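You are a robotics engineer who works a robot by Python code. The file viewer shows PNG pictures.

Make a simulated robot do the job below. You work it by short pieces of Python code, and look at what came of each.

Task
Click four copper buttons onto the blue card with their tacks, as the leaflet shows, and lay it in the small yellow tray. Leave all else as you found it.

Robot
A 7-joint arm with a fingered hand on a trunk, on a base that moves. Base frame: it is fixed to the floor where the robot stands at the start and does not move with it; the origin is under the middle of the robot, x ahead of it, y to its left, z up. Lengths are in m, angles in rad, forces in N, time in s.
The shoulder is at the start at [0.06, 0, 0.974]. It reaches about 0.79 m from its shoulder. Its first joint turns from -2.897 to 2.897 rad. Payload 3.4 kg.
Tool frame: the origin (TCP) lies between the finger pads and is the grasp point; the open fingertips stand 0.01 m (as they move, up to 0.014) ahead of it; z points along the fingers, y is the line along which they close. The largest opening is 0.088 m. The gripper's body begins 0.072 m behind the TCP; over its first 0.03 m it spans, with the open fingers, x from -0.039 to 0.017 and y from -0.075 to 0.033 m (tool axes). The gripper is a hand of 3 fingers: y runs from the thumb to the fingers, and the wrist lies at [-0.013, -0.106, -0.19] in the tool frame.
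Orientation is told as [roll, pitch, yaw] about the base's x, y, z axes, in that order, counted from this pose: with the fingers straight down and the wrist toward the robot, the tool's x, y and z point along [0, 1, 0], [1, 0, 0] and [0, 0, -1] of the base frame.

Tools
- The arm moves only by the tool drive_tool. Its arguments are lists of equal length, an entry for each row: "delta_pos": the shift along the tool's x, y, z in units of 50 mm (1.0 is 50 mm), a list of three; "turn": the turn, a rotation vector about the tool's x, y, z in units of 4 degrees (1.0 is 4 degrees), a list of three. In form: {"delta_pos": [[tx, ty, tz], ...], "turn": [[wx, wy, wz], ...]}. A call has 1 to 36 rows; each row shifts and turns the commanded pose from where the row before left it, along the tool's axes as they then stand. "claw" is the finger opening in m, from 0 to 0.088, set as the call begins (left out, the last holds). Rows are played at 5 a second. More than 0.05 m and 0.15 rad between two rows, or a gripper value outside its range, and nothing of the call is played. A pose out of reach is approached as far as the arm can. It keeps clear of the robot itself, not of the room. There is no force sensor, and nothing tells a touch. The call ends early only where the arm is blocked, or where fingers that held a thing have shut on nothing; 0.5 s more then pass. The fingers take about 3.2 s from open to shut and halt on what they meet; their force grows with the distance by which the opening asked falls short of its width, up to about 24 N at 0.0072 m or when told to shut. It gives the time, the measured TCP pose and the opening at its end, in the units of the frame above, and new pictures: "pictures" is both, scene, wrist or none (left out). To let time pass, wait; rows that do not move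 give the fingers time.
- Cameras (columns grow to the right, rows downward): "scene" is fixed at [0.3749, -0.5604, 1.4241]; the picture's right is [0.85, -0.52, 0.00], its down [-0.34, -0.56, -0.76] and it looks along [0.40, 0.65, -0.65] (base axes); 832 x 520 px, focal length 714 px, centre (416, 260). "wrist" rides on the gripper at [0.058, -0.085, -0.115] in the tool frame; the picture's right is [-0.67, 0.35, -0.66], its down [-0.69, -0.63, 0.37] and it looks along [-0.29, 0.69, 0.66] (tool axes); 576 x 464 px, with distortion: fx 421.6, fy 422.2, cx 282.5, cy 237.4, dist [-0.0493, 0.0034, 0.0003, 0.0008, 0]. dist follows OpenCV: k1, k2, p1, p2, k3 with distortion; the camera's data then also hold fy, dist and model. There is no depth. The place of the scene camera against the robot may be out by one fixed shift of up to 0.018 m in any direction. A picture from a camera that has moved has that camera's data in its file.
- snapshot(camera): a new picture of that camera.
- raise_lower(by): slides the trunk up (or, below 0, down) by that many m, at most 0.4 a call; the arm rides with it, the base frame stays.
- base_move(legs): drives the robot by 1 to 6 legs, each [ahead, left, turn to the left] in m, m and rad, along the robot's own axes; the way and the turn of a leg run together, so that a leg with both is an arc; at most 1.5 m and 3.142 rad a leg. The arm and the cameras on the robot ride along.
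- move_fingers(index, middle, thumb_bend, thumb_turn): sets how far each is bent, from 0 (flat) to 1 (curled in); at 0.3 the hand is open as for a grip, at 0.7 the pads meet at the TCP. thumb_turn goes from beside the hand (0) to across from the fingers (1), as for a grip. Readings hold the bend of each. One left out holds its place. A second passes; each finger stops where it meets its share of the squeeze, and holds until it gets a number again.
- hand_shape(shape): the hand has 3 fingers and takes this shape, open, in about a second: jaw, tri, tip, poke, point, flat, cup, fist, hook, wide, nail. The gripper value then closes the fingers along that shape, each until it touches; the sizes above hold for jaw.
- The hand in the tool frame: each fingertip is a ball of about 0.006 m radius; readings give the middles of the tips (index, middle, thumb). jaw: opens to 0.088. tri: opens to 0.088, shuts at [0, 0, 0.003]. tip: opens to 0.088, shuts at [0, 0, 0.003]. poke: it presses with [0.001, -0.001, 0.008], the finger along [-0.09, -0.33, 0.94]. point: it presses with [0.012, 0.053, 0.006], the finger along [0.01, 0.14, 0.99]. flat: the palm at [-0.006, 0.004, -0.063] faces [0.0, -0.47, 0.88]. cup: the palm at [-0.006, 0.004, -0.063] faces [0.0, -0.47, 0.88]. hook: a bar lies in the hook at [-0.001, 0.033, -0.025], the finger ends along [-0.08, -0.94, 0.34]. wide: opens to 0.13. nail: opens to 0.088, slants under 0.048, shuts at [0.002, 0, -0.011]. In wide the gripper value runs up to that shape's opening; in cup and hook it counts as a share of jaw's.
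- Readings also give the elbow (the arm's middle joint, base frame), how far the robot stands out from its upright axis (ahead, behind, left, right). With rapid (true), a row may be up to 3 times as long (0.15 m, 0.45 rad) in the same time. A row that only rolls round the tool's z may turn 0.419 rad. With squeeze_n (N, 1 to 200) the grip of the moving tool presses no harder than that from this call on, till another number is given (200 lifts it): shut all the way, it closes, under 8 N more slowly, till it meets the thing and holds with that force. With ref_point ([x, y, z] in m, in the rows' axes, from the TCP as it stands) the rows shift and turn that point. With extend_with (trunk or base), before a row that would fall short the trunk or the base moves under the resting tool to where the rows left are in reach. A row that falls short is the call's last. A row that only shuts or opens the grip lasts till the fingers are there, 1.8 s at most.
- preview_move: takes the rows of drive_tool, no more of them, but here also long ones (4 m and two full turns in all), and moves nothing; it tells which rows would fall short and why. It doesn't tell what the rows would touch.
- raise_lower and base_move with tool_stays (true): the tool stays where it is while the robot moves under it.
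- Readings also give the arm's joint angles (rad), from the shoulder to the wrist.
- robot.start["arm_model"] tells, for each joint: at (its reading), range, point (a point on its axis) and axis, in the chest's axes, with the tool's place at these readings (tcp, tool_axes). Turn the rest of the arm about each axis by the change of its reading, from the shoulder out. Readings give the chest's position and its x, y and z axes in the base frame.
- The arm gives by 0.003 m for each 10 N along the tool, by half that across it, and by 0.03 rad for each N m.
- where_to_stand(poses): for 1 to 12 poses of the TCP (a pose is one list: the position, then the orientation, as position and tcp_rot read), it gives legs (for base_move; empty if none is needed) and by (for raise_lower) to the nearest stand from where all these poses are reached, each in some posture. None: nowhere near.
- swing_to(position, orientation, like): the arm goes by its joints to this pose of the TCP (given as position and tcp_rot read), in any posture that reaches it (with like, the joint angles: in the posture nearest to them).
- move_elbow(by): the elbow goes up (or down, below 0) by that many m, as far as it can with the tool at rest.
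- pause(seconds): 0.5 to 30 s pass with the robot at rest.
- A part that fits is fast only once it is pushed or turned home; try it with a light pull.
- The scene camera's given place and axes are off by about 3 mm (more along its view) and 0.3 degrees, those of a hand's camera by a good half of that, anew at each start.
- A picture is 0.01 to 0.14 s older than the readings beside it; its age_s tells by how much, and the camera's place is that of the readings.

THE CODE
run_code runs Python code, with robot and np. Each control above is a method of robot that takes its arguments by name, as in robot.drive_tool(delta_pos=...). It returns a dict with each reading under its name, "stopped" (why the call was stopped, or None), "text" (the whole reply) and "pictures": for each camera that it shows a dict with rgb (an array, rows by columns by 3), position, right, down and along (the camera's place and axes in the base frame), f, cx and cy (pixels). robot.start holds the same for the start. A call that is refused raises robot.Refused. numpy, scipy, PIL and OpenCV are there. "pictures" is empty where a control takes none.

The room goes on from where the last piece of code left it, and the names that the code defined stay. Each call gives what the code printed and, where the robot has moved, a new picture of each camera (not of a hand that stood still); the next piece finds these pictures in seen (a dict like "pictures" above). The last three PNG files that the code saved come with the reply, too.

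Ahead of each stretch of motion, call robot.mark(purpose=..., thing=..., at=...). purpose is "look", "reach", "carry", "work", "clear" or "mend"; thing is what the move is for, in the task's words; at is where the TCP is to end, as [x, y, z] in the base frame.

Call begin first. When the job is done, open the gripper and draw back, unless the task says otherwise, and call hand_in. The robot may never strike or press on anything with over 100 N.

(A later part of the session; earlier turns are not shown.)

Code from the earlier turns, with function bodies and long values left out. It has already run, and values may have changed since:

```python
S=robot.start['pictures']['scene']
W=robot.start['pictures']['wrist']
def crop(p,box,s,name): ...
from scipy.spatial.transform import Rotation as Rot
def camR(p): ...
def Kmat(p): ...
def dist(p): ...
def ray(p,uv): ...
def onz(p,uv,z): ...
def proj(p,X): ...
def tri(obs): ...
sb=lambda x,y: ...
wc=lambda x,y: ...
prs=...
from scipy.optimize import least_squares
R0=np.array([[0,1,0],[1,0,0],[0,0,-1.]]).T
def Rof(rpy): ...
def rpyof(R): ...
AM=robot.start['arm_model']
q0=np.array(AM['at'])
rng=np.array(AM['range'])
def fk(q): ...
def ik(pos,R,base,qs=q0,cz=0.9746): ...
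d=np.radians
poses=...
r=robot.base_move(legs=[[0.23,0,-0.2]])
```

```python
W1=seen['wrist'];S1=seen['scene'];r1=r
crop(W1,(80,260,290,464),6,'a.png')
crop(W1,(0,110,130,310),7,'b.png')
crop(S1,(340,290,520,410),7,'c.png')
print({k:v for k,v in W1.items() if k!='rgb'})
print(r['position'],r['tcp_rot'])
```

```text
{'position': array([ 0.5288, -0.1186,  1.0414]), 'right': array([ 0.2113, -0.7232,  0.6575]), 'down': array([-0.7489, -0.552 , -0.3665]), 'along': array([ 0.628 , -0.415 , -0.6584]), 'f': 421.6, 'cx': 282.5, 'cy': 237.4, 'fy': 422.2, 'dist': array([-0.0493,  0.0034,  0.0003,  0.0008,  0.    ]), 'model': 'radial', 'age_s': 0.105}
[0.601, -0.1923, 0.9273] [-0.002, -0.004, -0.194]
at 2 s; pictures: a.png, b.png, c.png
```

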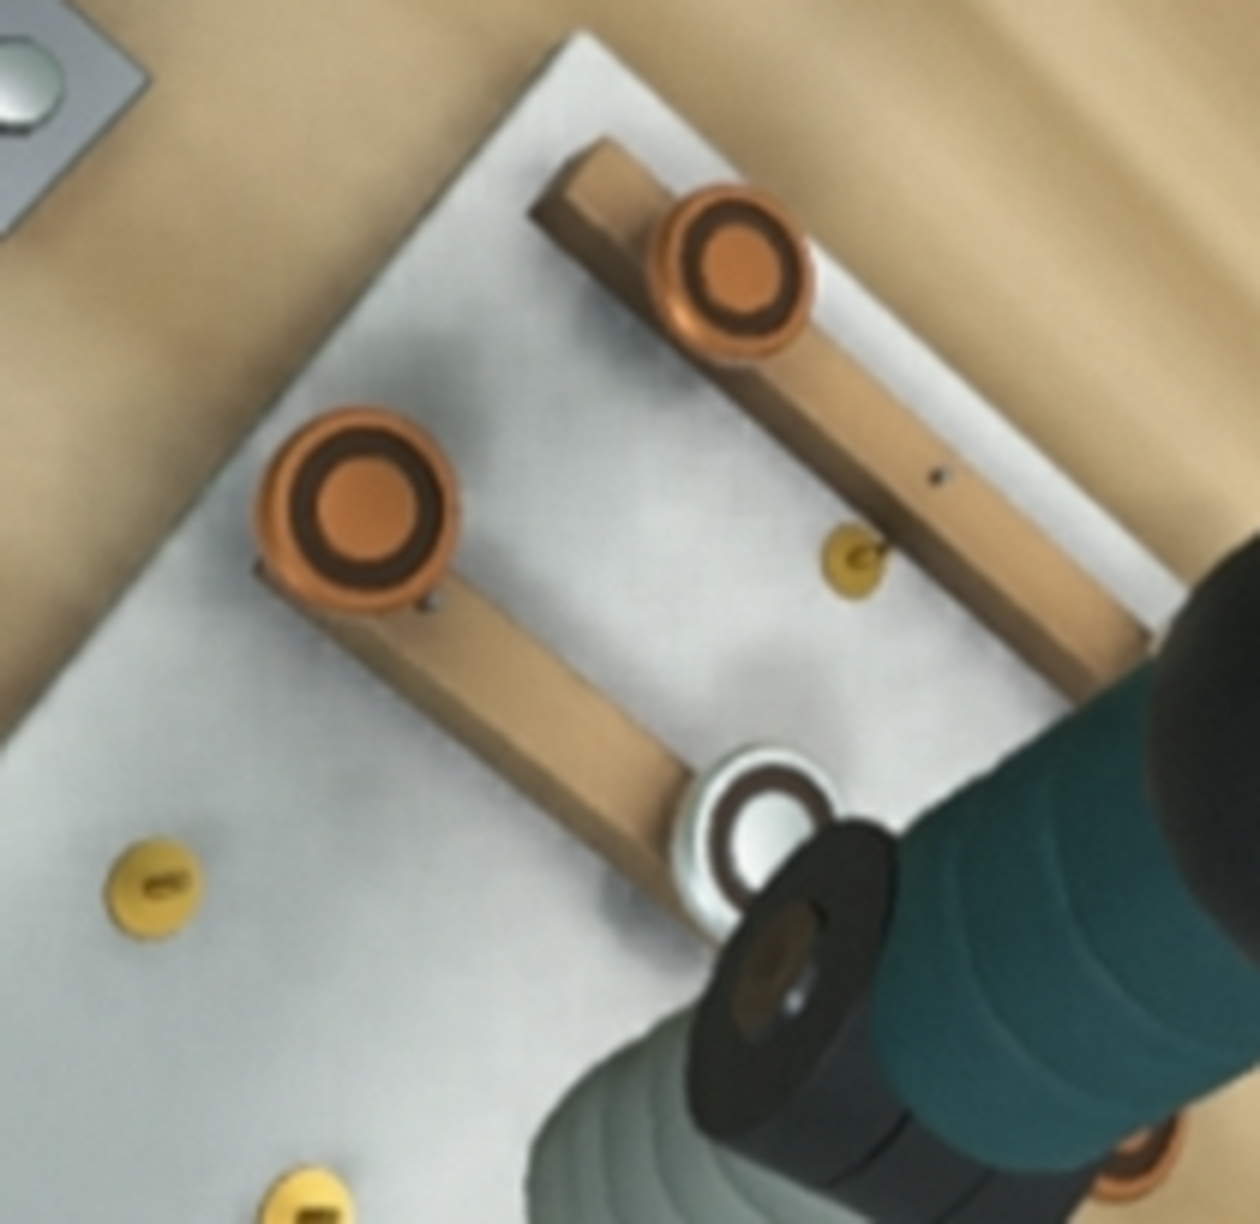

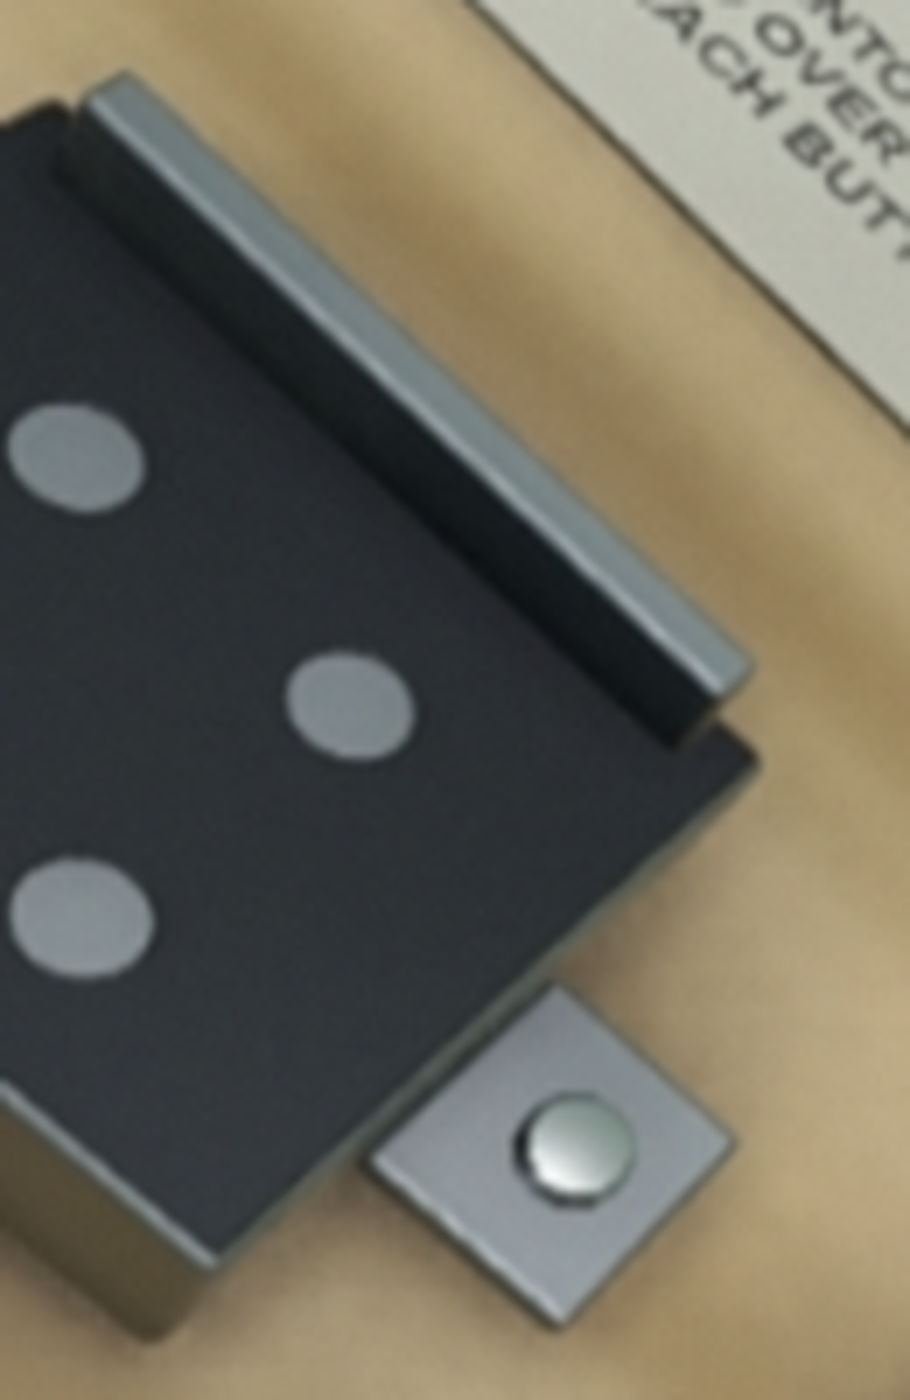

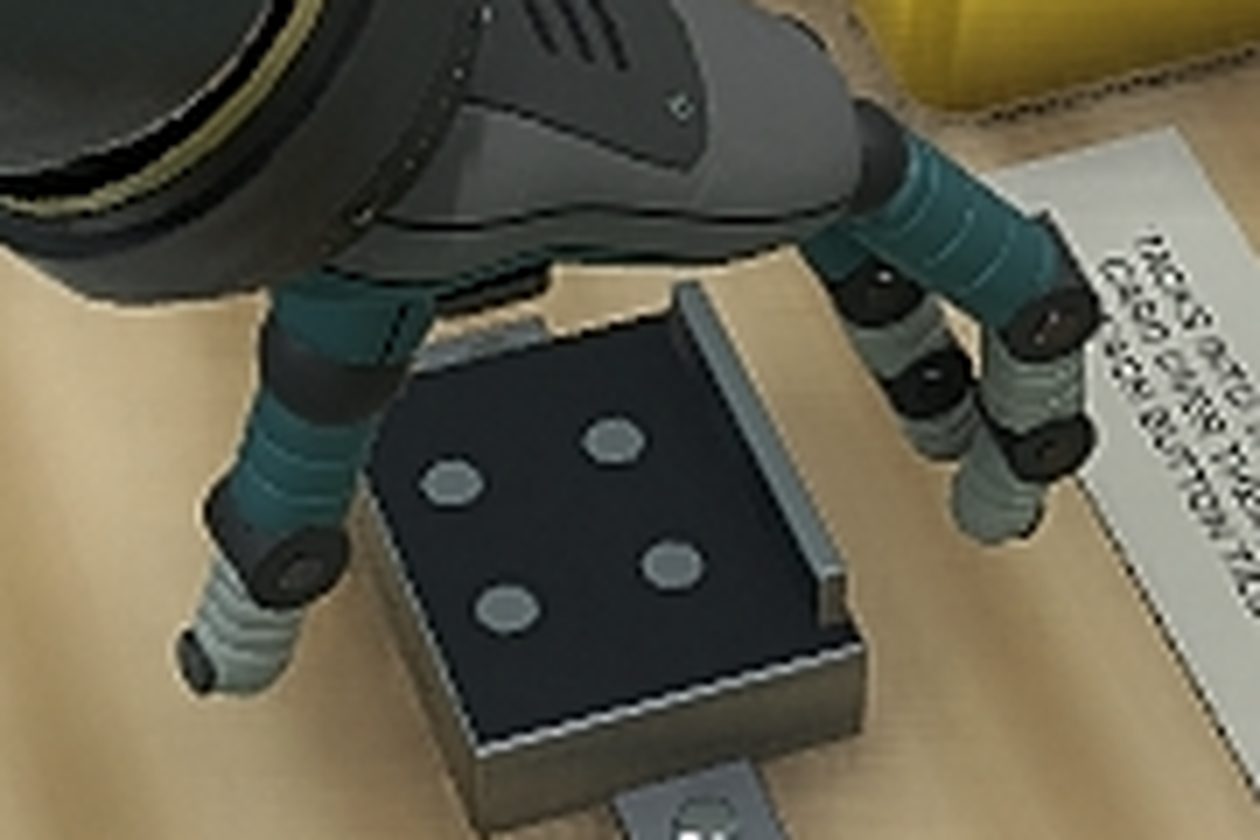

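```python
LOG=[]
cmd={'p':np.array([0.6008,-0.1922,0.9268]),'R':Rof([0,-0.001,-0.1955])}
def rows_to(wps,step=0.04,astep=0.12):
    p,R=cmd['p'].copy(),cmd['R'].copy();dp=[];tn=[]
    for wp in wps:
        tp=np.array(wp[0],float);tR=wp[1]
        tR=R if tR is None else (Rof([0,0,d(tR)]) if np.isscalar(tR) else tR)
        st=wp[2] if len(wp)>2 else step
        rv=Rot.from_matrix(R.T@tR).as_rotvec()
        n=max(1,int(np.ceil(np.linalg.norm(tp-p)/st-1e-6)),int(np.ceil(np.linalg.norm(rv)/astep)))
        dv=(tp-p)/n
        for i in range(n):
            dp.append((R.T@dv/0.05).tolist());tn.append((rv/n/d(4)).tolist())
            p=p+dv;R=R@Rot.from_rotvec(rv/n).as_matrix()
    return dp,tn,p,R
def show(r):
    print('t',r['time_s'],'stop',r['stopped'],'pos',r['position'],'rot',r['tcp_rot'],'open',r['opening'],'\n  cmd',cmd['p'],rpyof(cmd['R']),'tips',r['fingertips'],'\n  q',r['joint angles'],'chest',r['chest position'])
def go(wps,claw=None,pics='both',step=0.04,astep=0.12,**kw):
    dp,tn,p,R=rows_to(wps,step,astep)
    if claw is not None: kw['claw']=claw
    if pics: kw['pictures']=pics
    r=robot.drive_tool(delta_pos=dp,turn=tn,**kw)
    cmd['p'],cmd['R']=p,R
    LOG.append((r,p.copy(),R.copy()));show(r);return r
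def prev(wps,step=0.04,astep=0.12):
    dp,tn,p,R=rows_to(wps,step,astep);print(len(dp),robot.preview_move(delta_pos=dp,turn=tn)['text'])
robot.mark(purpose='reach',thing='tack',at=[0.545,-0.26,0.87])
r=robot.hand_shape(shape='tip');show(r)
r=go([((0.545,-0.26,0.87),-13)],claw=0.016,step=0.02)
```

```text
t 2.9 stop None pos [0.6008, -0.1922, 0.9273] rot [-0.002, -0.004, -0.194] open 0.0858 
  cmd [ 0.6008 -0.1922  0.9268] [ 0.     -0.001  -0.1955] tips [[-0.0001, 0.0472, 0.0017], [-0.007, -0.003, -0.0382], [0.0003, -0.0505, 0.0013]] 
  q [0.354, -0.264, -0.072, 2.332, 0.483, 0.524, -0.782] chest [0.2296, -0.0217, 0.9745]
t 5.3 stop None pos [0.5463, -0.2592, 0.8669] rot [-0.005, -0.003, -0.226] open 0.0173 
  cmd [ 0.545 -0.26   0.87 ] [ 0.      0.     -0.2269] tips [[0.0014, 0.0136, 0.0024], [-0.0065, -0.0033, -0.0393], [0.0004, -0.0148, 0.0018]] 
  q [0.318, -0.119, -0.426, 2.4, 0.85, 0.483, -1.415] chest [0.2297, -0.0219, 0.9745]
at 5 s; pictures: scene, wrist
```

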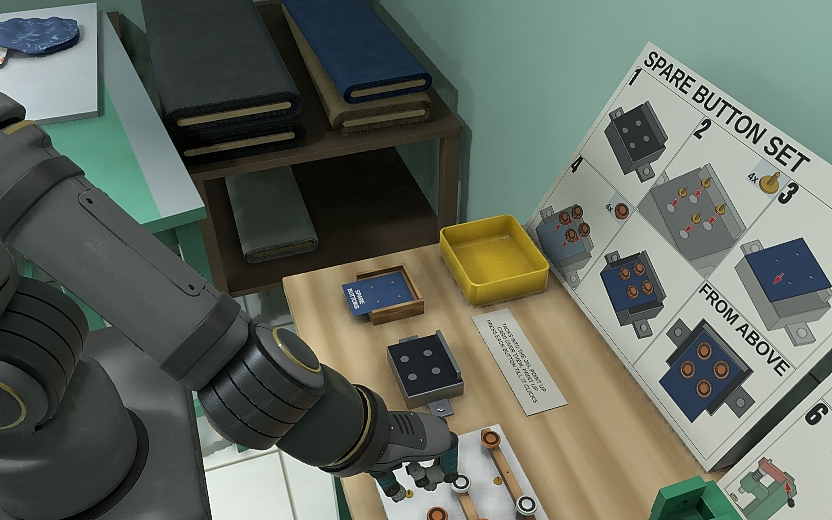

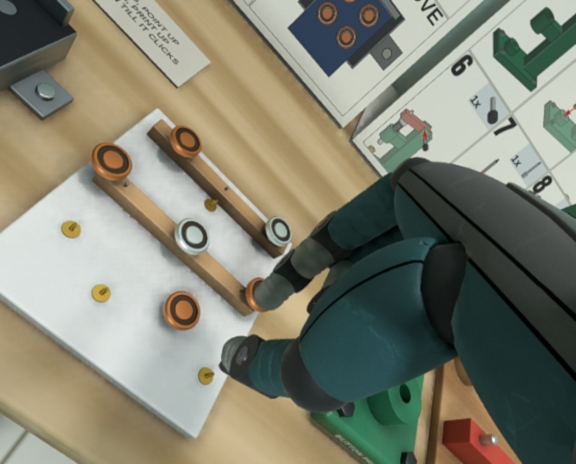

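```python
W2=seen['wrist'];S2=seen['scene'];r2=r
print({k:v for k,v in W2.items() if k!='rgb'});print({k:v for k,v in r['pictures']['wrist'].items() if k!='rgb'})
crop(W2,(40,100,320,400),4.5,'a.png')
crop(W2,(150,260,320,410),8,'b.png')
crop(W2,(80,105,300,265),6,'c.png')
for p,rr in [(W,robot.start),(W1,r1),(W2,r2)]:
    R=Rof(rr['tcp_rot']);print(R.T@(p['position']-rr['position']),Rot.from_matrix(R.T@camR(p)).as_rotvec())
    pp,RR,_=fk(rr['joint angles']);C=np.array(rr['chest axes']).T;print('  fk',C@pp+rr['chest position'],rpyof(C@RR),rr['position'])
```

```text
{'position': array([ 0.4773, -0.1828,  0.9824]), 'right': array([ 0.1876, -0.7265,  0.6611]), 'down': array([-0.7667, -0.529 , -0.3638]), 'along': array([ 0.614 , -0.4386, -0.6562]), 'f': 421.6, 'cx': 282.5, 'cy': 237.4, 'fy': 422.2, 'dist': array([-0.0493,  0.0034,  0.0003,  0.0008,  0.    ]), 'model': 'radial', 'age_s': 0.088}
{'position': array([ 0.4773, -0.1828,  0.9824]), 'right': array([ 0.1876, -0.7265,  0.6611]), 'down': array([-0.7667, -0.529 , -0.3638]), 'along': array([ 0.614 , -0.4386, -0.6562]), 'f': 421.6, 'cx': 282.5, 'cy': 237.4, 'fy': 422.2, 'dist': array([-0.0493,  0.0034,  0.0003,  0.0008,  0.    ]), 'model': 'radial', 'age_s': 0.088}
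[ 0.0594 -0.0854 -0.1167] [-0.726   0.8174  2.2834]
  fk [ 0.397  -0.0926  0.9268] [-0.0001  0.0008 -0.    ] [0.3964, -0.0941, 0.9258]
[ 0.0582 -0.0846 -0.1146] [-0.7244  0.8164  2.2835]
  fk [ 0.6015 -0.192   0.9271] [ 0.0002 -0.0004 -0.196 ] [0.601, -0.1923, 0.9273]
[ 0.0584 -0.084  -0.116 ] [-0.7277  0.8178  2.2826]
  fk [ 0.5473 -0.2605  0.8685] [-0.0061 -0.0031 -0.2305] [0.5463, -0.2592, 0.8669]
at 5 s; pictures: a.png, b.png, c.png
```

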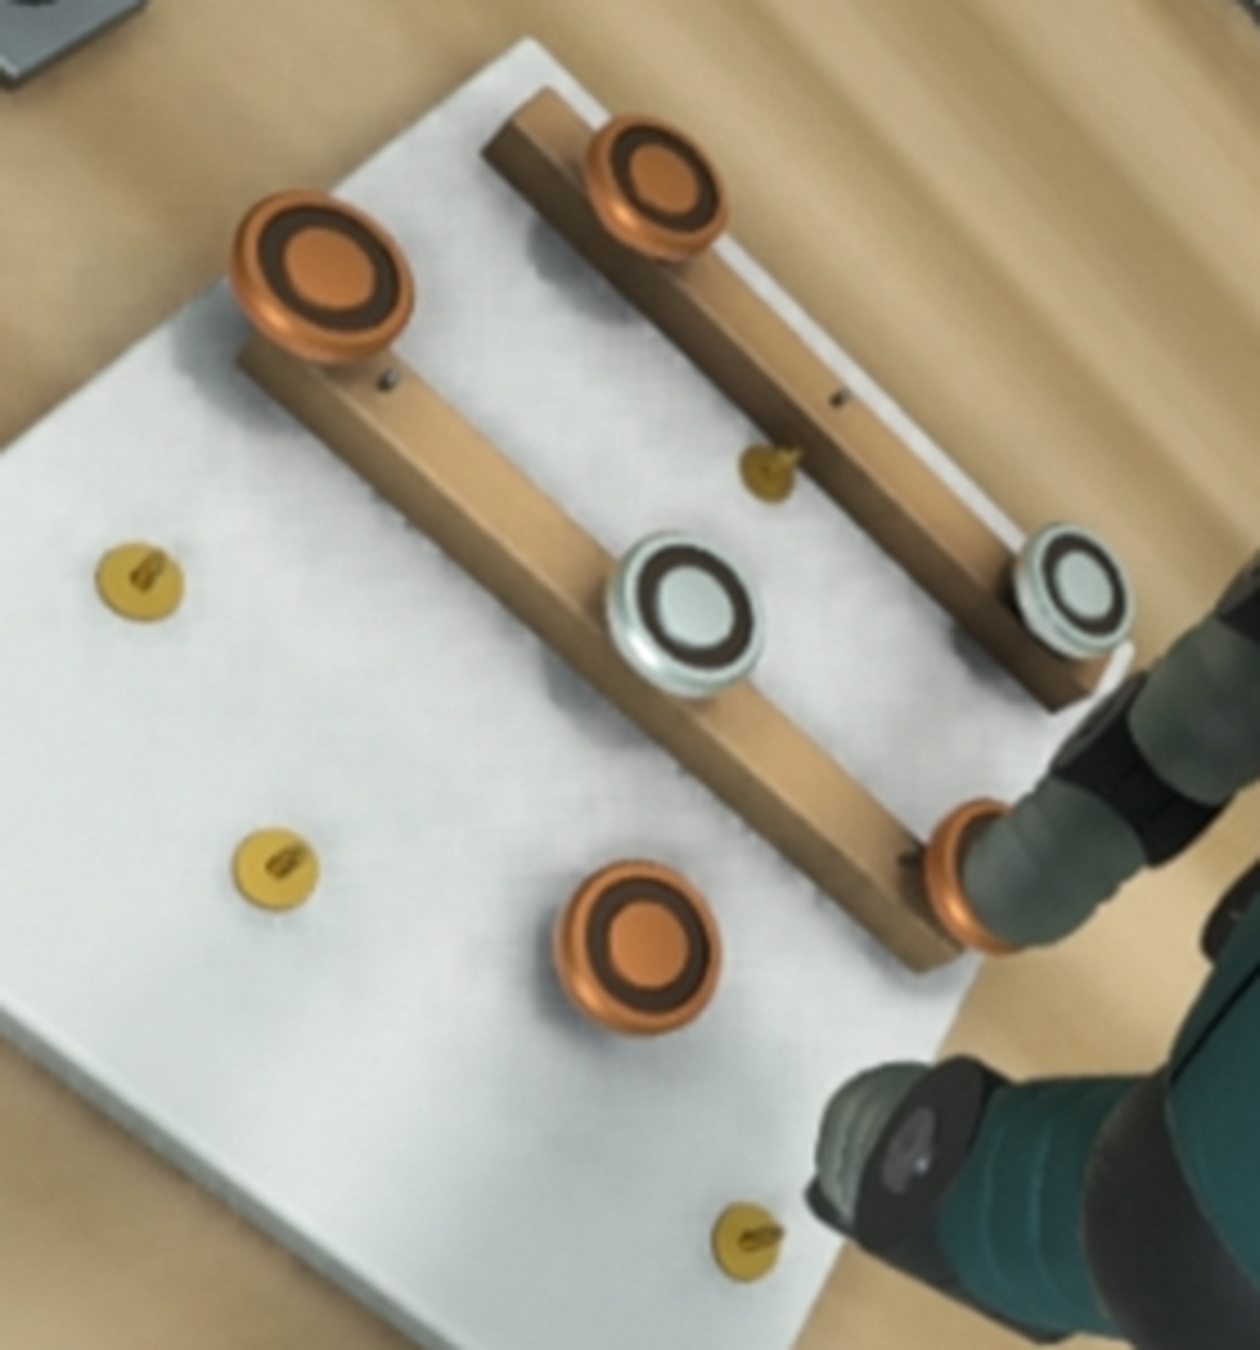

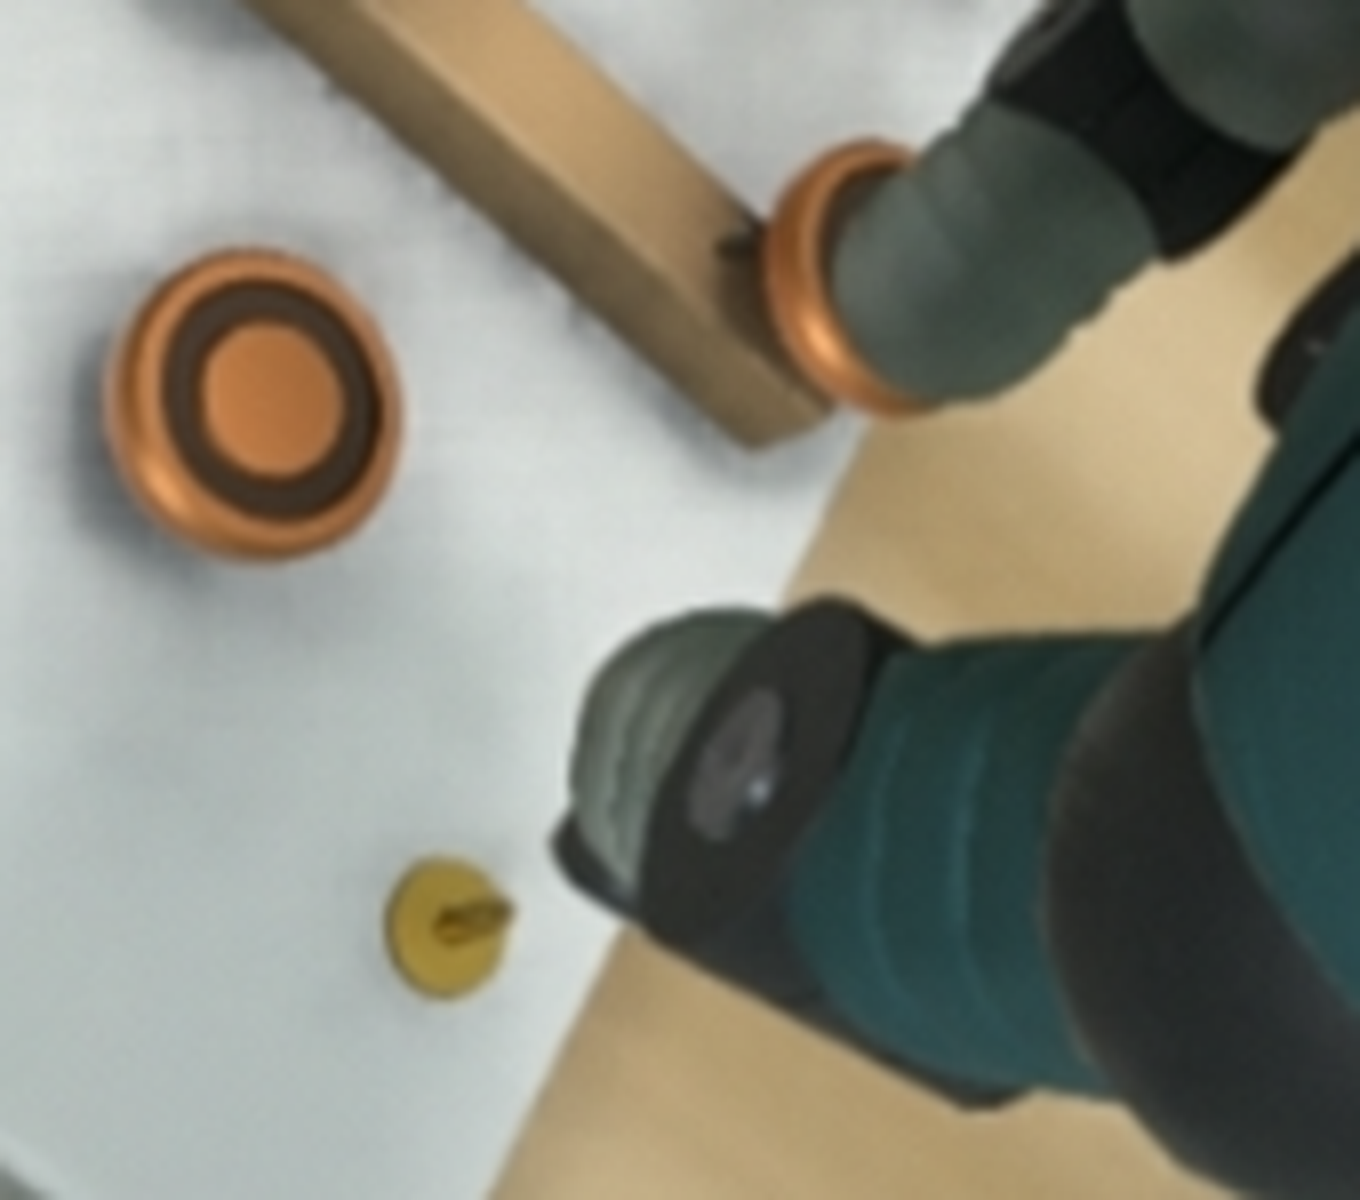

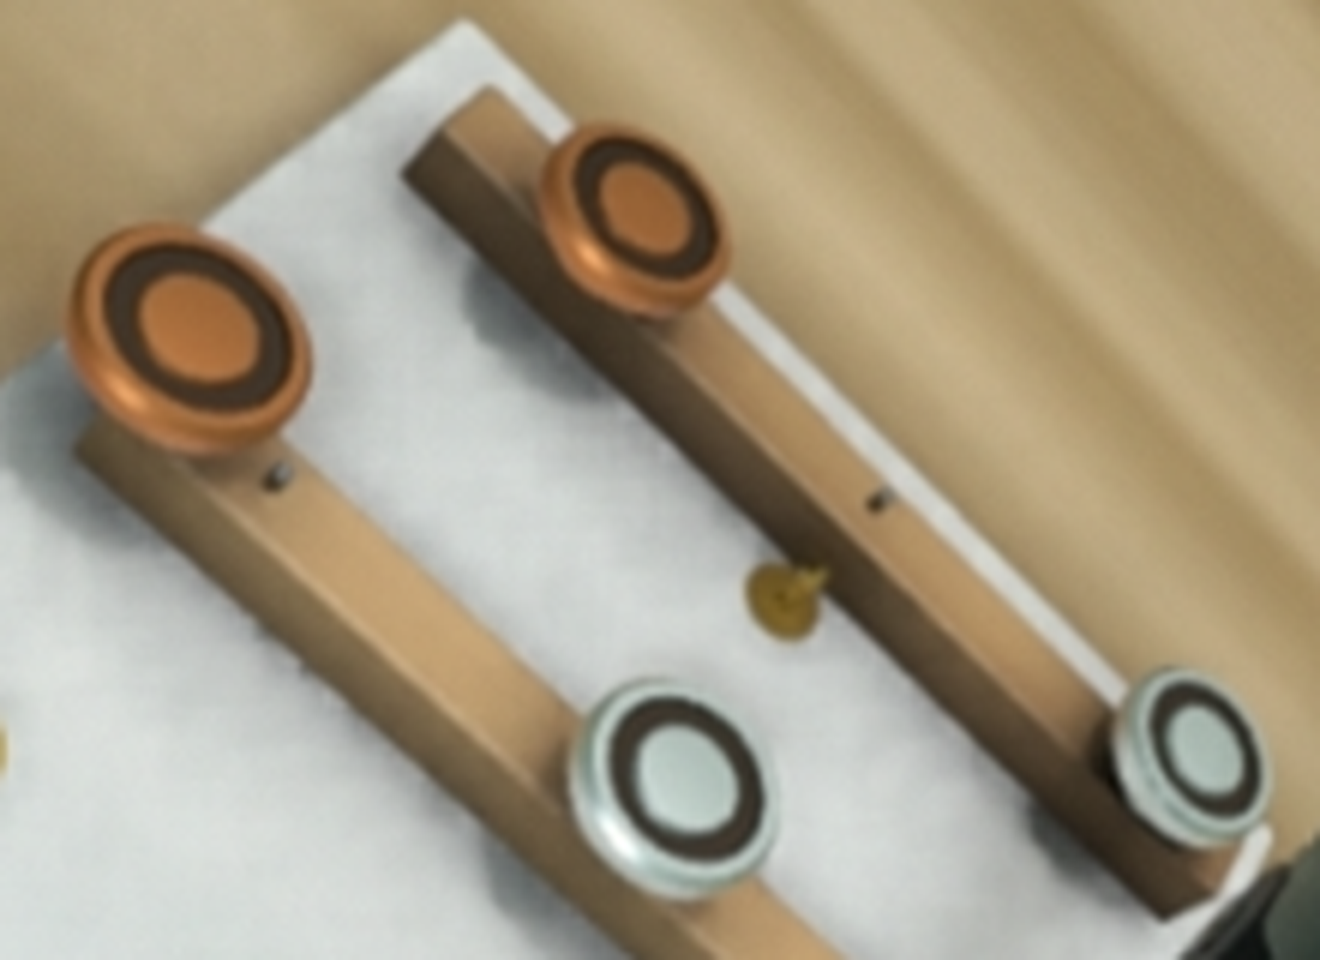

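```python
from scipy.ndimage import map_coordinates,gaussian_filter1d,gaussian_filter
def chan(p,mode):
    a=p['rgb'].astype(float)
    return {'g':a.mean(2),'y':(a[...,0]+a[...,1])/2-a[...,2],'r':a[...,0],'b':a[...,2],'rb':a[...,0]-a[...,2]}[mode]
def circ(p,uv,z,rad,mode='g',sign=-1,w=0.35,angs=None,fixr=False,it=3,verbose=False):
    I=chan(p,mode);c=onz(p,uv,z);A=np.linspace(0,2*np.pi,72,endpoint=False) if angs is None else np.array(angs)
    for _ in range(it):
        P=[]
        rs=np.linspace(rad*(1-w),rad*(1+w),61)
        for a in A:
            u=np.array([np.cos(a),np.sin(a),0]);q=proj(p,c+rs[:,None]*u)
            if q.min()<0 or q[:,0].max()>I.shape[1]-1 or q[:,1].max()>I.shape[0]-1: continue
            v=map_coordinates(I,[q[:,1],q[:,0]],order=1);px=np.linalg.norm(q[-1]-q[0])/60
            g=sign*gaussian_filter1d(v,0.7/px,order=1,mode='nearest');i=g.argmax()
            if 2<i<58:P.append(c+rs[i]*u)
        P=np.array(P)
        s=least_squares(lambda x:(np.linalg.norm(P[:,:2]-x[:2],axis=1)-(rad if fixr else x[2]))*1e3,[c[0],c[1],rad],loss='cauchy',f_scale=0.1,x_scale=1e-3)
        c=np.array([s.x[0],s.x[1],z]);rad=rad if fixr else s.x[2]
    if verbose:print('   c',c,'r',round(rad*1e3,2),'n',len(P),'mad',np.median(abs(s.fun)).round(3))
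    return proj(p,c),c,rad
OBS=[] # (name,cam,uv,sigma)
CAM={'S':S,'W0':W,'W1':W1,'W2':W2}
def addc(n,cn,uv,z,rad,mode,sign,sig=0.2,**k):
    print(n,cn,end='');u,c,rr=circ(CAM[cn],uv,z,rad,mode,sign,verbose=True,**k);OBS.append((n,cn,u,sig))
for n in ['h_nl','h_fl','h_nr','h_fr']:
    addc(n,'S',sb(*prs[n][0]),.796,.005,'g',-1);addc(n,'W0',wc(*prs[n][1]),.796,.005,'g',-1,w=.5)
for n,uv in dict(h_fl=(10.5,175),h_fr=(49.5,210.3),h_nr=(11.2,240.6)).items():addc(n,'W1',uv,.796,.005,'g',-1,w=.2)
for n,cn,uv in [('t1','S',(413,464)),('t2','S',(408.4,493.4)),('t3','S',(497.4,480.3)),('t1','W1',(105,408)),('t3','W1',(222,353)),('t1','W2',(70.6,229)),('t2','W2',(100.8,292.8)),('t3','W2',(210,205)),('t4','W2',(205,375.4))]:
    addc(n,cn,uv,.781,.0044,'b',1)
for n,cn,uv in [('b1','S',(440.4,436.7)),('b2','S',(490.5,437.8)),('b3','S',(437,515.3)),('s1','S',(460.4,481.3)),('s2','S',(526.2,503.8)),('b1','W1',(140.7,344.4)),('b2','W1',(203,303.8)),('b1','W2',(112.6,159)),('b2','W2',(186.8,139)),('b3','W2',(183.5,309.5)),('s1','W2',(194,234.8)),('s2','W2',(280,229.3))]:
    addc(n,cn,uv,.792 if n=='b3' else .802,.0046,'r',-1,w=.3)
def addp(n,cn,uv,sig=0.5):OBS.append((n,cn,np.array(uv,float),sig))
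for n in ['card_nl','card_nr','ch_nl','ch_fl','ch_nr','ch_fr','board','note_nl','note_fl']:
    addp(n,'S',sb(*prs[n][0]));addp(n,'W0',wc(*prs[n][1]))
addp('note_nl','W1',(30.5,73));addp('note_fl','W1',(79,50));addp('note_nr','W1',(194,233.5));addp('note_fr','W1',(223.5,197.5))
addp('note_nr','S',sb(829,863));addp('note_fr','S',sb(990,815));addp('note_nr','W2',(177.5,86));addp('note_fr','W2',(210,62))
addp('board_fl','S',(360+969/7-.5,410+97/7-.5));addp('board_fl','W1',(80+582/6-.5,260+28/6-.5));addp('board_fl','W2',(80+465/6-.5,105+16/6-.5))
def corr(p,e):
    q=dict(p);R=camR(p);U,_,Vt=np.linalg.svd(R);R=U@Vt
    q['position']=p['position']+R@e[:3];R=R@Rot.from_rotvec(e[3:]).as_matrix()
    q['right'],q['down'],q['along']=R.T;return q
EW=np.zeros(6);ES=np.zeros(6);PT={}
def ba(verbose=True):
    global EW,ES
    names=sorted({o[0] for o in OBS if sum(x[0]==o[0] for x in OBS)>1})
    X0=np.array([tri([(CAM[o[1]],o[2]) for o in OBS if o[0]==n])[0] for n in names])
    ob=[o for o in OBS if o[0] in names];cns=sorted({o[1] for o in ob})
    grp={cn:[o for o in ob if o[1]==cn] for cn in cns}
    def f(x):
        X=x[12:].reshape(-1,3);out=[]
        for cn in cns:
            c=corr(CAM[cn],x[6:12] if cn[0]=='S' else x[:6]);g=grp[cn]
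            out.append(((proj(c,X[[names.index(o[0]) for o in g]]).reshape(-1,2)-np.array([o[2] for o in g]))/np.array([o[3] for o in g])[:,None]).ravel())
        return np.r_[np.concatenate(out),x[:3]/.0015,x[3:6]/.003,x[6:9]/.01,x[9:12]/.005]
    s=least_squares(f,np.r_[EW,ES,X0.ravel()],x_scale=1e-3,loss='soft_l1',f_scale=2)
    EW,ES=s.x[:6],s.x[6:12];sd=np.sqrt(np.diag(np.linalg.inv(s.jac.T@s.jac)))
    print('EW',EW,sd[:6],'\nES',ES,sd[6:12])
    for i,n in enumerate(names):
        PT[n]=s.x[12+3*i:15+3*i]
        if verbose:print(n,PT[n],sd[12+3*i:15+3*i],[(o[1],np.linalg.norm(proj(corr(CAM[o[1]],ES if o[1][0]=='S' else EW),PT[n])-o[2]).round(2).item()) for o in ob if o[0]==n])
ba()
```

```text
h_nl S   c [ 0.6529 -0.0779  0.796 ] r 4.84 n 72 mad 0.117
h_nl W0   c [ 0.6495 -0.079   0.796 ] r 4.85 n 72 mad 0.011
h_fl S   c [ 0.6809 -0.084   0.796 ] r 4.87 n 72 mad 0.114
h_fl W0   c [ 0.6776 -0.0851  0.796 ] r 4.93 n 72 mad 0.081
h_nr S   c [ 0.6467 -0.1057  0.796 ] r 4.86 n 72 mad 0.111
h_nr W0   c [ 0.6435 -0.1072  0.796 ] r 4.86 n 72 mad 0.069
h_fr S   c [ 0.6746 -0.1119  0.796 ] r 4.87 n 72 mad 0.064
h_fr W0   c [ 0.6716 -0.1133  0.796 ] r 4.86 n 72 mad 0.067
h_fl W1   c [ 0.6713 -0.0839  0.796 ] r 4.89 n 62 mad 0.034
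h_fr W1   c [ 0.6653 -0.1119  0.796 ] r 4.9 n 72 mad 0.031
h_nr W1   c [ 0.6372 -0.1059  0.796 ] r 4.9 n 62 mad 0.032
t1 S   c [ 0.5935 -0.196   0.781 ] r 4.62 n 72 mad 0.057
t2 S   c [ 0.572  -0.2226  0.781 ] r 4.59 n 72 mad 0.058
t3 S   c [ 0.6566 -0.2572  0.781 ] r 4.59 n 72 mad 0.144
t1 W1   c [ 0.5836 -0.1977  0.781 ] r 4.61 n 72 mad 0.054
t3 W1   c [ 0.6479 -0.2593  0.781 ] r 4.5 n 72 mad 0.052
t1 W2   c [ 0.5864 -0.1946  0.781 ] r 4.66 n 72 mad 0.05
t2 W2   c [ 0.5646 -0.2217  0.781 ] r 4.66 n 72 mad 0.046
t3 W2   c [ 0.6511 -0.2566  0.781 ] r 4.5 n 72 mad 0.05
t4 W2   c [ 0.5506 -0.2901  0.781 ] r 4.69 n 72 mad 0.058
b1 S   c [ 0.6275 -0.1946  0.802 ] r 5.03 n 72 mad 0.101
b2 S   c [ 0.6712 -0.2228  0.802 ] r 5.05 n 72 mad 0.102
b3 S   c [ 0.5799 -0.2623  0.792 ] r 4.95 n 51 mad 0.05
s1 S   c [ 0.616 -0.249  0.802] r 5.14 n 72 mad 0.062
s2 S   c [ 0.6565 -0.3017  0.802 ] r 5.18 n 72 mad 0.09
b1 W1   c [ 0.6184 -0.1948  0.802 ] r 5.04 n 72 mad 0.05
b2 W1   c [ 0.6623 -0.2229  0.802 ] r 5.08 n 72 mad 0.049
b1 W2   c [ 0.6207 -0.1921  0.802 ] r 5.06 n 72 mad 0.047
b2 W2   c [ 0.665  -0.2202  0.802 ] r 5.11 n 72 mad 0.047
b3 W2   c [ 0.5728 -0.2608  0.792 ] r 5.02 n 72 mad 0.047
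s1 W2   c [ 0.6094 -0.247   0.802 ] r 5.17 n 72 mad 0.055
s2 W2   c [ 0.6507 -0.3004  0.802 ] r 5.31 n 72 mad 0.078
EW [0.0021 0.001  0.0012 0.0019 0.0042 0.0118] [0.0018 0.0015 0.0015 0.0017 0.0019 0.0011] 
ES [-0.0087  0.0046  0.0055  0.0046  0.0012  0.0013] [0.0026 0.0027 0.0024 0.0029 0.0027 0.002 ]
b1 [ 0.6175 -0.1947  0.8097] [0.0012 0.0017 0.0018] [('S', 0.05), ('W1', 0.12), ('W2', 0.1)]
b2 [ 0.6601 -0.2223  0.8098] [0.0012 0.0017 0.0018] [('S', 0.1), ('W1', 0.14), ('W2', 0.13)]
b3 [ 0.5709 -0.2606  0.7991] [0.0012 0.0016 0.0018] [('S', 0.02), ('W2', 0.01)]
board [ 0.5469 -0.1699  0.7879] [0.0014 0.0017 0.002 ] [('S', 1.12), ('W0', 0.98)]
board_fl [ 0.6874 -0.2007  0.7904] [0.0013 0.0017 0.0019] [('S', 0.24), ('W1', 0.15), ('W2', 0.16)]
card_nl [0.6393 0.0723 0.8014] [0.0017 0.002  0.0022] [('S', 0.43), ('W0', 0.25)]
card_nr [0.6273 0.0156 0.8001] [0.0016 0.0018 0.0022] [('S', 0.3), ('W0', 0.2)]
ch_fl [0.6982 0.0437 0.8012] [0.0017 0.0019 0.0022] [('S', 0.16), ('W0', 0.11)]
ch_fr [0.6924 0.0168 0.8006] [0.0016 0.0019 0.0022] [('S', 0.02), ('W0', 0.02)]
ch_nl [0.6713 0.0503 0.8007] [0.0017 0.0019 0.0022] [('S', 0.17), ('W0', 0.11)]
ch_nr [0.6654 0.0233 0.8001] [0.0016 0.0019 0.0022] [('S', 0.0), ('W0', 0.0)]
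h_fl [ 0.6692 -0.0876  0.8057] [0.0013 0.0017 0.0019] [('S', 0.13), ('W0', 0.14), ('W1', 0.11)]
h_fr [ 0.6632 -0.1147  0.8056] [0.0013 0.0017 0.0019] [('S', 0.06), ('W0', 0.07), ('W1', 0.06)]
h_nl [ 0.642  -0.0813  0.8056] [0.0013 0.0017 0.0019] [('S', 0.06), ('W0', 0.05)]
h_nr [ 0.636  -0.1086  0.8055] [0.0013 0.0017 0.0019] [('S', 0.14), ('W0', 0.16), ('W1', 0.09)]
note_fl [ 0.8047 -0.0613  0.7865] [0.0016 0.0018 0.0022] [('S', 0.26), ('W0', 0.2), ('W1', 0.26)]
note_fr [ 0.7714 -0.216   0.7851] [0.0013 0.0018 0.002 ] [('W1', 0.45), ('S', 0.23), ('W2', 0.25)]
note_nl [ 0.7571 -0.051   0.7857] [0.0015 0.0018 0.0022] [('S', 0.12), ('W0', 1.0), ('W1', 0.38)]
note_nr [ 0.7231 -0.2052  0.7849] [0.0013 0.0017 0.002 ] [('W1', 0.41), ('S', 0.32), ('W2', 0.46)]
s1 [ 0.6062 -0.2477  0.8092] [0.0012 0.0017 0.0018] [('S', 0.03), ('W2', 0.01)]
s2 [ 0.6457 -0.2996  0.8093] [0.0012 0.0017 0.0018] [('S', 0.0), ('W2', 0.0)]
t1 [ 0.5836 -0.1967  0.7906] [0.0012 0.0017 0.0018] [('S', 0.08), ('W1', 0.08), ('W2', 0.06)]
t2 [ 0.5627 -0.2225  0.7901] [0.0012 0.0016 0.0018] [('S', 0.02), ('W2', 0.01)]
t3 [ 0.6452 -0.2566  0.7907] [0.0012 0.0017 0.0018] [('S', 0.08), ('W1', 0.07), ('W2', 0.11)]
at 5 s; pictures: none, as the robot has not moved
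```

```python
robot.mark(purpose='reach',thing='tack',at=[0.563,-0.2225,0.825])
r=go([((0.563,-0.2225,0.828),-13)],step=0.02,pics=None)
```

```text
t 6.5 stop None pos [0.5639, -0.2226, 0.8255] rot [-0.007, -0.003, -0.229] open 0.0177 
  cmd [ 0.563  -0.2225  0.828 ] [ 0.      0.     -0.2269] tips [[0.0014, 0.0136, 0.0024], [-0.0065, -0.0033, -0.0393], [0.0004, -0.0148, 0.0018]] 
  q [0.208, -0.051, -0.4, 2.506, 1.229, 0.333, -1.7] chest [0.2297, -0.0218, 0.9745]
at 7 s; pictures: scene, wrist
```

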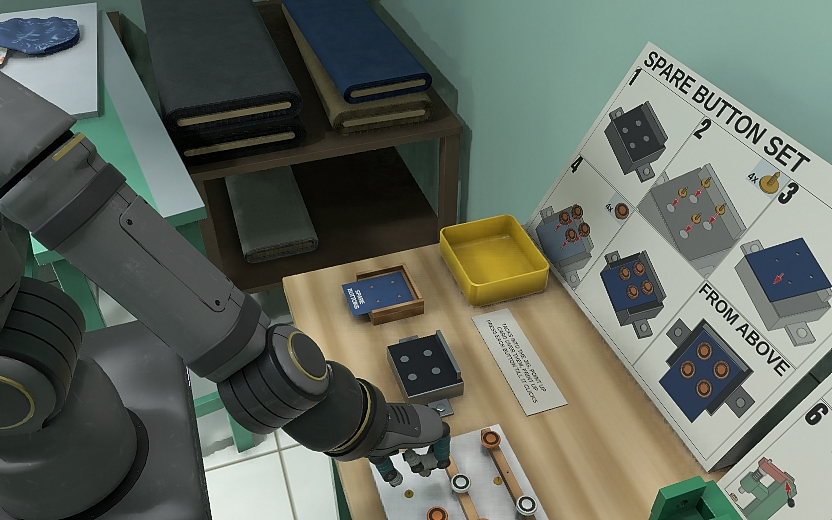

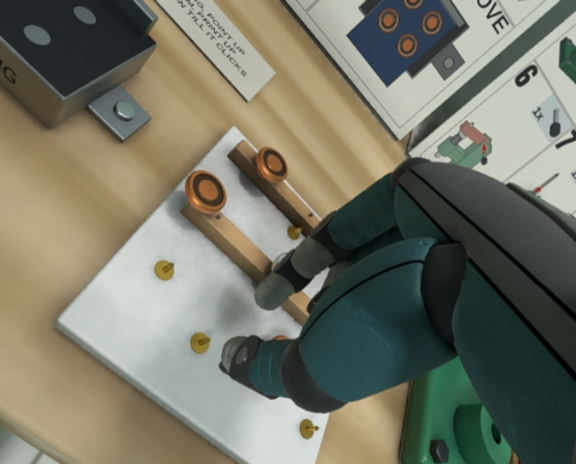

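```python
W3=seen['wrist'];S3=seen['scene'];r3=r;CAM['W3']=W3
for n,uv in dict(t1=(163.6,270),t2=(200,342.7),t3=(293.5,233),t4=(306.5,429)).items():addc(n,'W3',uv,.787,.0045,'b',1)
for n,uv in dict(h_nr=(37,35),h_fr=(84,15)).items():addc(n,'W3',uv,.802,.0048,'g',-1)
for n,uv in dict(b1=(207.5,189),b2=(273.5,162)).items():addc(n,'W3',uv,.806,.005,'r',-1,w=.3)
addp('board','W3',(56.5,320));addp('board_fl','W3',(235,126));addp('note_nr','W3',(248,101));addp('note_fr','W3',(275,72))
def corrw(p,e):
    q=dict(p);q['position']=p['position']+e[:3];R=Rot.from_rotvec(e[3:]).as_matrix()@camR(p);q['right'],q['down'],q['along']=R.T;return q
EP={}
LEVEL=[['t1','t2','t3','t4'],['h_nl','h_fl','h_nr','h_fr'],['b1','b2','s1','s2'],['note_nl','note_fl','note_nr','note_fr'],['ch_nl','ch_fl','ch_nr','ch_fr']]
def ba(verbose=True,sp=0.0002,sr=0.0005):
    global EW,ES
    names=sorted({o[0] for o in OBS if sum(x[0]==o[0] for x in OBS)>1})
    X0=np.array([tri([(CAM[o[1]],o[2]) for o in OBS if o[0]==n])[0] for n in names])
    ob=[o for o in OBS if o[0] in names];cns=sorted({o[1] for o in ob});wn=[c for c in cns if c[0]=='W']
    grp={cn:[o for o in ob if o[1]==cn] for cn in cns};N=12+3*len(names)
    sig=np.array([[.004,.004,sp,sr,sr,.005] if c=='W0' else [sp]*3+[sr]*3 for c in wn])
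    def cam(cn,x):
        return corr(CAM[cn],x[6:12]) if cn[0]=='S' else corrw(corr(CAM[cn],x[:6]),x[N:].reshape(-1,6)[wn.index(cn)])
    def f(x):
        X=x[12:N].reshape(-1,3);out=[]
        for cn in cns:
            c=cam(cn,x);g=grp[cn]
            out.append(((proj(c,X[[names.index(o[0]) for o in g]]).reshape(-1,2)-np.array([o[2] for o in g]))/np.array([o[3] for o in g])[:,None]).ravel())
        for L in LEVEL:
            z=X[[names.index(n) for n in L if n in names],2];out.append((z-z.mean())/.0001)
        return np.r_[np.concatenate(out),x[:3]/.0015,x[3:6]/.003,x[6:9]/.01,x[9:12]/.005,x[N:]/sig.ravel()]
    s=least_squares(f,np.r_[EW,ES,X0.ravel(),np.zeros(6*len(wn))],x_scale=1e-3,loss='soft_l1',f_scale=2)
    EW,ES=s.x[:6],s.x[6:12];sd=np.sqrt(np.diag(np.linalg.inv(s.jac.T@s.jac)))
    print('cost',s.cost,'EW',EW,sd[:6],'\nES',ES,sd[6:12])
    for c,e in zip(wn,s.x[N:].reshape(-1,6)):EP[c]=e;print(c,e)
    for i,n in enumerate(names):
        PT[n]=s.x[12+3*i:15+3*i]
        if verbose:print(n,PT[n],sd[12+3*i:15+3*i],[np.linalg.norm(proj(cam(o[1],s.x),PT[n])-o[2]).round(2).item() for o in ob if o[0]==n])
ba()
crop(W3,(140,240,320,390),7,'a.png');crop(W3,(290,412,326,446),25,'b.png');crop(S3,(365,420,475,520),10,'c.png')
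```

```text
t1 W3   c [ 0.5838 -0.1944  0.787 ] r 4.53 n 72 mad 0.053
t2 W3   c [ 0.5626 -0.2209  0.787 ] r 4.55 n 72 mad 0.057
t3 W3   c [ 0.6468 -0.2549  0.787 ] r 4.36 n 72 mad 0.108
t4 W3   c [ 0.5488 -0.2876  0.787 ] r 4.55 n 72 mad 0.108
h_nr W3   c [ 0.6356 -0.1045  0.802 ] r 4.71 n 72 mad 0.056
h_fr W3   c [ 0.6631 -0.1104  0.802 ] r 4.68 n 72 mad 0.083
b1 W3   c [ 0.6184 -0.192   0.806 ] r 5.01 n 72 mad 0.05
b2 W3   c [ 0.6619 -0.2198  0.806 ] r 5.06 n 72 mad 0.076
cost 19.15612946901144 EW [ 0.0006 -0.0001  0.0005  0.0008 -0.0019  0.0057] [0.0015 0.0015 0.0015 0.002  0.0018 0.0022] 
ES [-0.0088  0.0023  0.0085  0.0019 -0.0019  0.    ] [0.0027 0.0025 0.0025 0.0025 0.003  0.0024]
W0 [ 0.0017 -0.0011 -0.0001 -0.      0.0002  0.0017]
W1 [ 0.0001  0.0003 -0.      0.0005 -0.0002  0.0002]
W2 [ 0.     -0.      0.0001 -0.     -0.0002 -0.0002]
W3 [-0.0002 -0.0003  0.0001 -0.0003  0.0002 -0.    ]
b1 [ 0.6169 -0.1918  0.8083] [0.0016 0.0016 0.0016] [0.22, 0.13, 0.05, 0.05]
b2 [ 0.6596 -0.2192  0.8083] [0.0016 0.0016 0.0016] [0.04, 0.06, 0.04, 0.02]
b3 [ 0.5703 -0.258   0.7985] [0.0016 0.0016 0.0016] [0.02, 0.01]
board [ 0.5465 -0.167   0.7872] [0.0016 0.0016 0.0018] [0.53, 0.82, 0.09]
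board_fl [ 0.6865 -0.1978  0.7891] [0.0017 0.0017 0.0017] [0.11, 0.59, 0.6, 1.11]
card_nl [0.6377 0.0751 0.7994] [0.0019 0.0018 0.0019] [0.27, 0.16]
card_nr [0.6258 0.0184 0.7984] [0.0018 0.0017 0.0018] [0.23, 0.16]
ch_fl [0.6971 0.0472 0.7985] [0.0019 0.0018 0.0018] [0.18, 0.18]
ch_fr [0.6911 0.0201 0.7985] [0.0019 0.0018 0.0018] [0.11, 0.11]
ch_nl [0.6699 0.0534 0.7985] [0.0018 0.0018 0.0018] [0.03, 0.03]
ch_nr [0.6637 0.0262 0.7984] [0.0018 0.0017 0.0018] [0.18, 0.21]
h_fl [ 0.6683 -0.0841  0.8039] [0.0016 0.0016 0.0016] [0.04, 0.06, 0.04]
h_fr [ 0.6623 -0.1113  0.8039] [0.0016 0.0016 0.0016] [0.09, 0.05, 0.03, 0.01]
h_nl [ 0.6411 -0.0781  0.8039] [0.0016 0.0016 0.0016] [0.02, 0.02]
h_nr [ 0.635  -0.1054  0.8039] [0.0016 0.0016 0.0016] [0.05, 0.05, 0.05, 0.04]
note_fl [ 0.8046 -0.0568  0.783 ] [0.0019 0.0018 0.0017] [0.27, 0.4, 0.2]
note_fr [ 0.771  -0.2122  0.783 ] [0.0019 0.0017 0.0017] [0.32, 0.22, 0.53, 0.35]
note_nl [ 0.7564 -0.0469  0.783 ] [0.0018 0.0018 0.0017] [0.21, 0.72, 0.3]
note_nr [ 0.7224 -0.2018  0.783 ] [0.0018 0.0017 0.0017] [0.28, 0.34, 0.48, 0.28]
s1 [ 0.6056 -0.2449  0.8083] [0.0016 0.0016 0.0016] [0.05, 0.02]
s2 [ 0.6453 -0.2965  0.8083] [0.0017 0.0017 0.0016] [0.06, 0.06]
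t1 [ 0.5829 -0.194   0.7894] [0.0016 0.0016 0.0016] [0.05, 0.21, 0.06, 0.15]
t2 [ 0.562  -0.2199  0.7894] [0.0016 0.0016 0.0016] [0.07, 0.07, 0.04]
t3 [ 0.6447 -0.2536  0.7894] [0.0016 0.0016 0.0016] [0.05, 0.02, 0.06, 0.06]
t4 [ 0.5481 -0.2853  0.7894] [0.0016 0.0016 0.0016] [0.06, 0.06]
at 7 s; pictures: a.png, b.png, c.png
```

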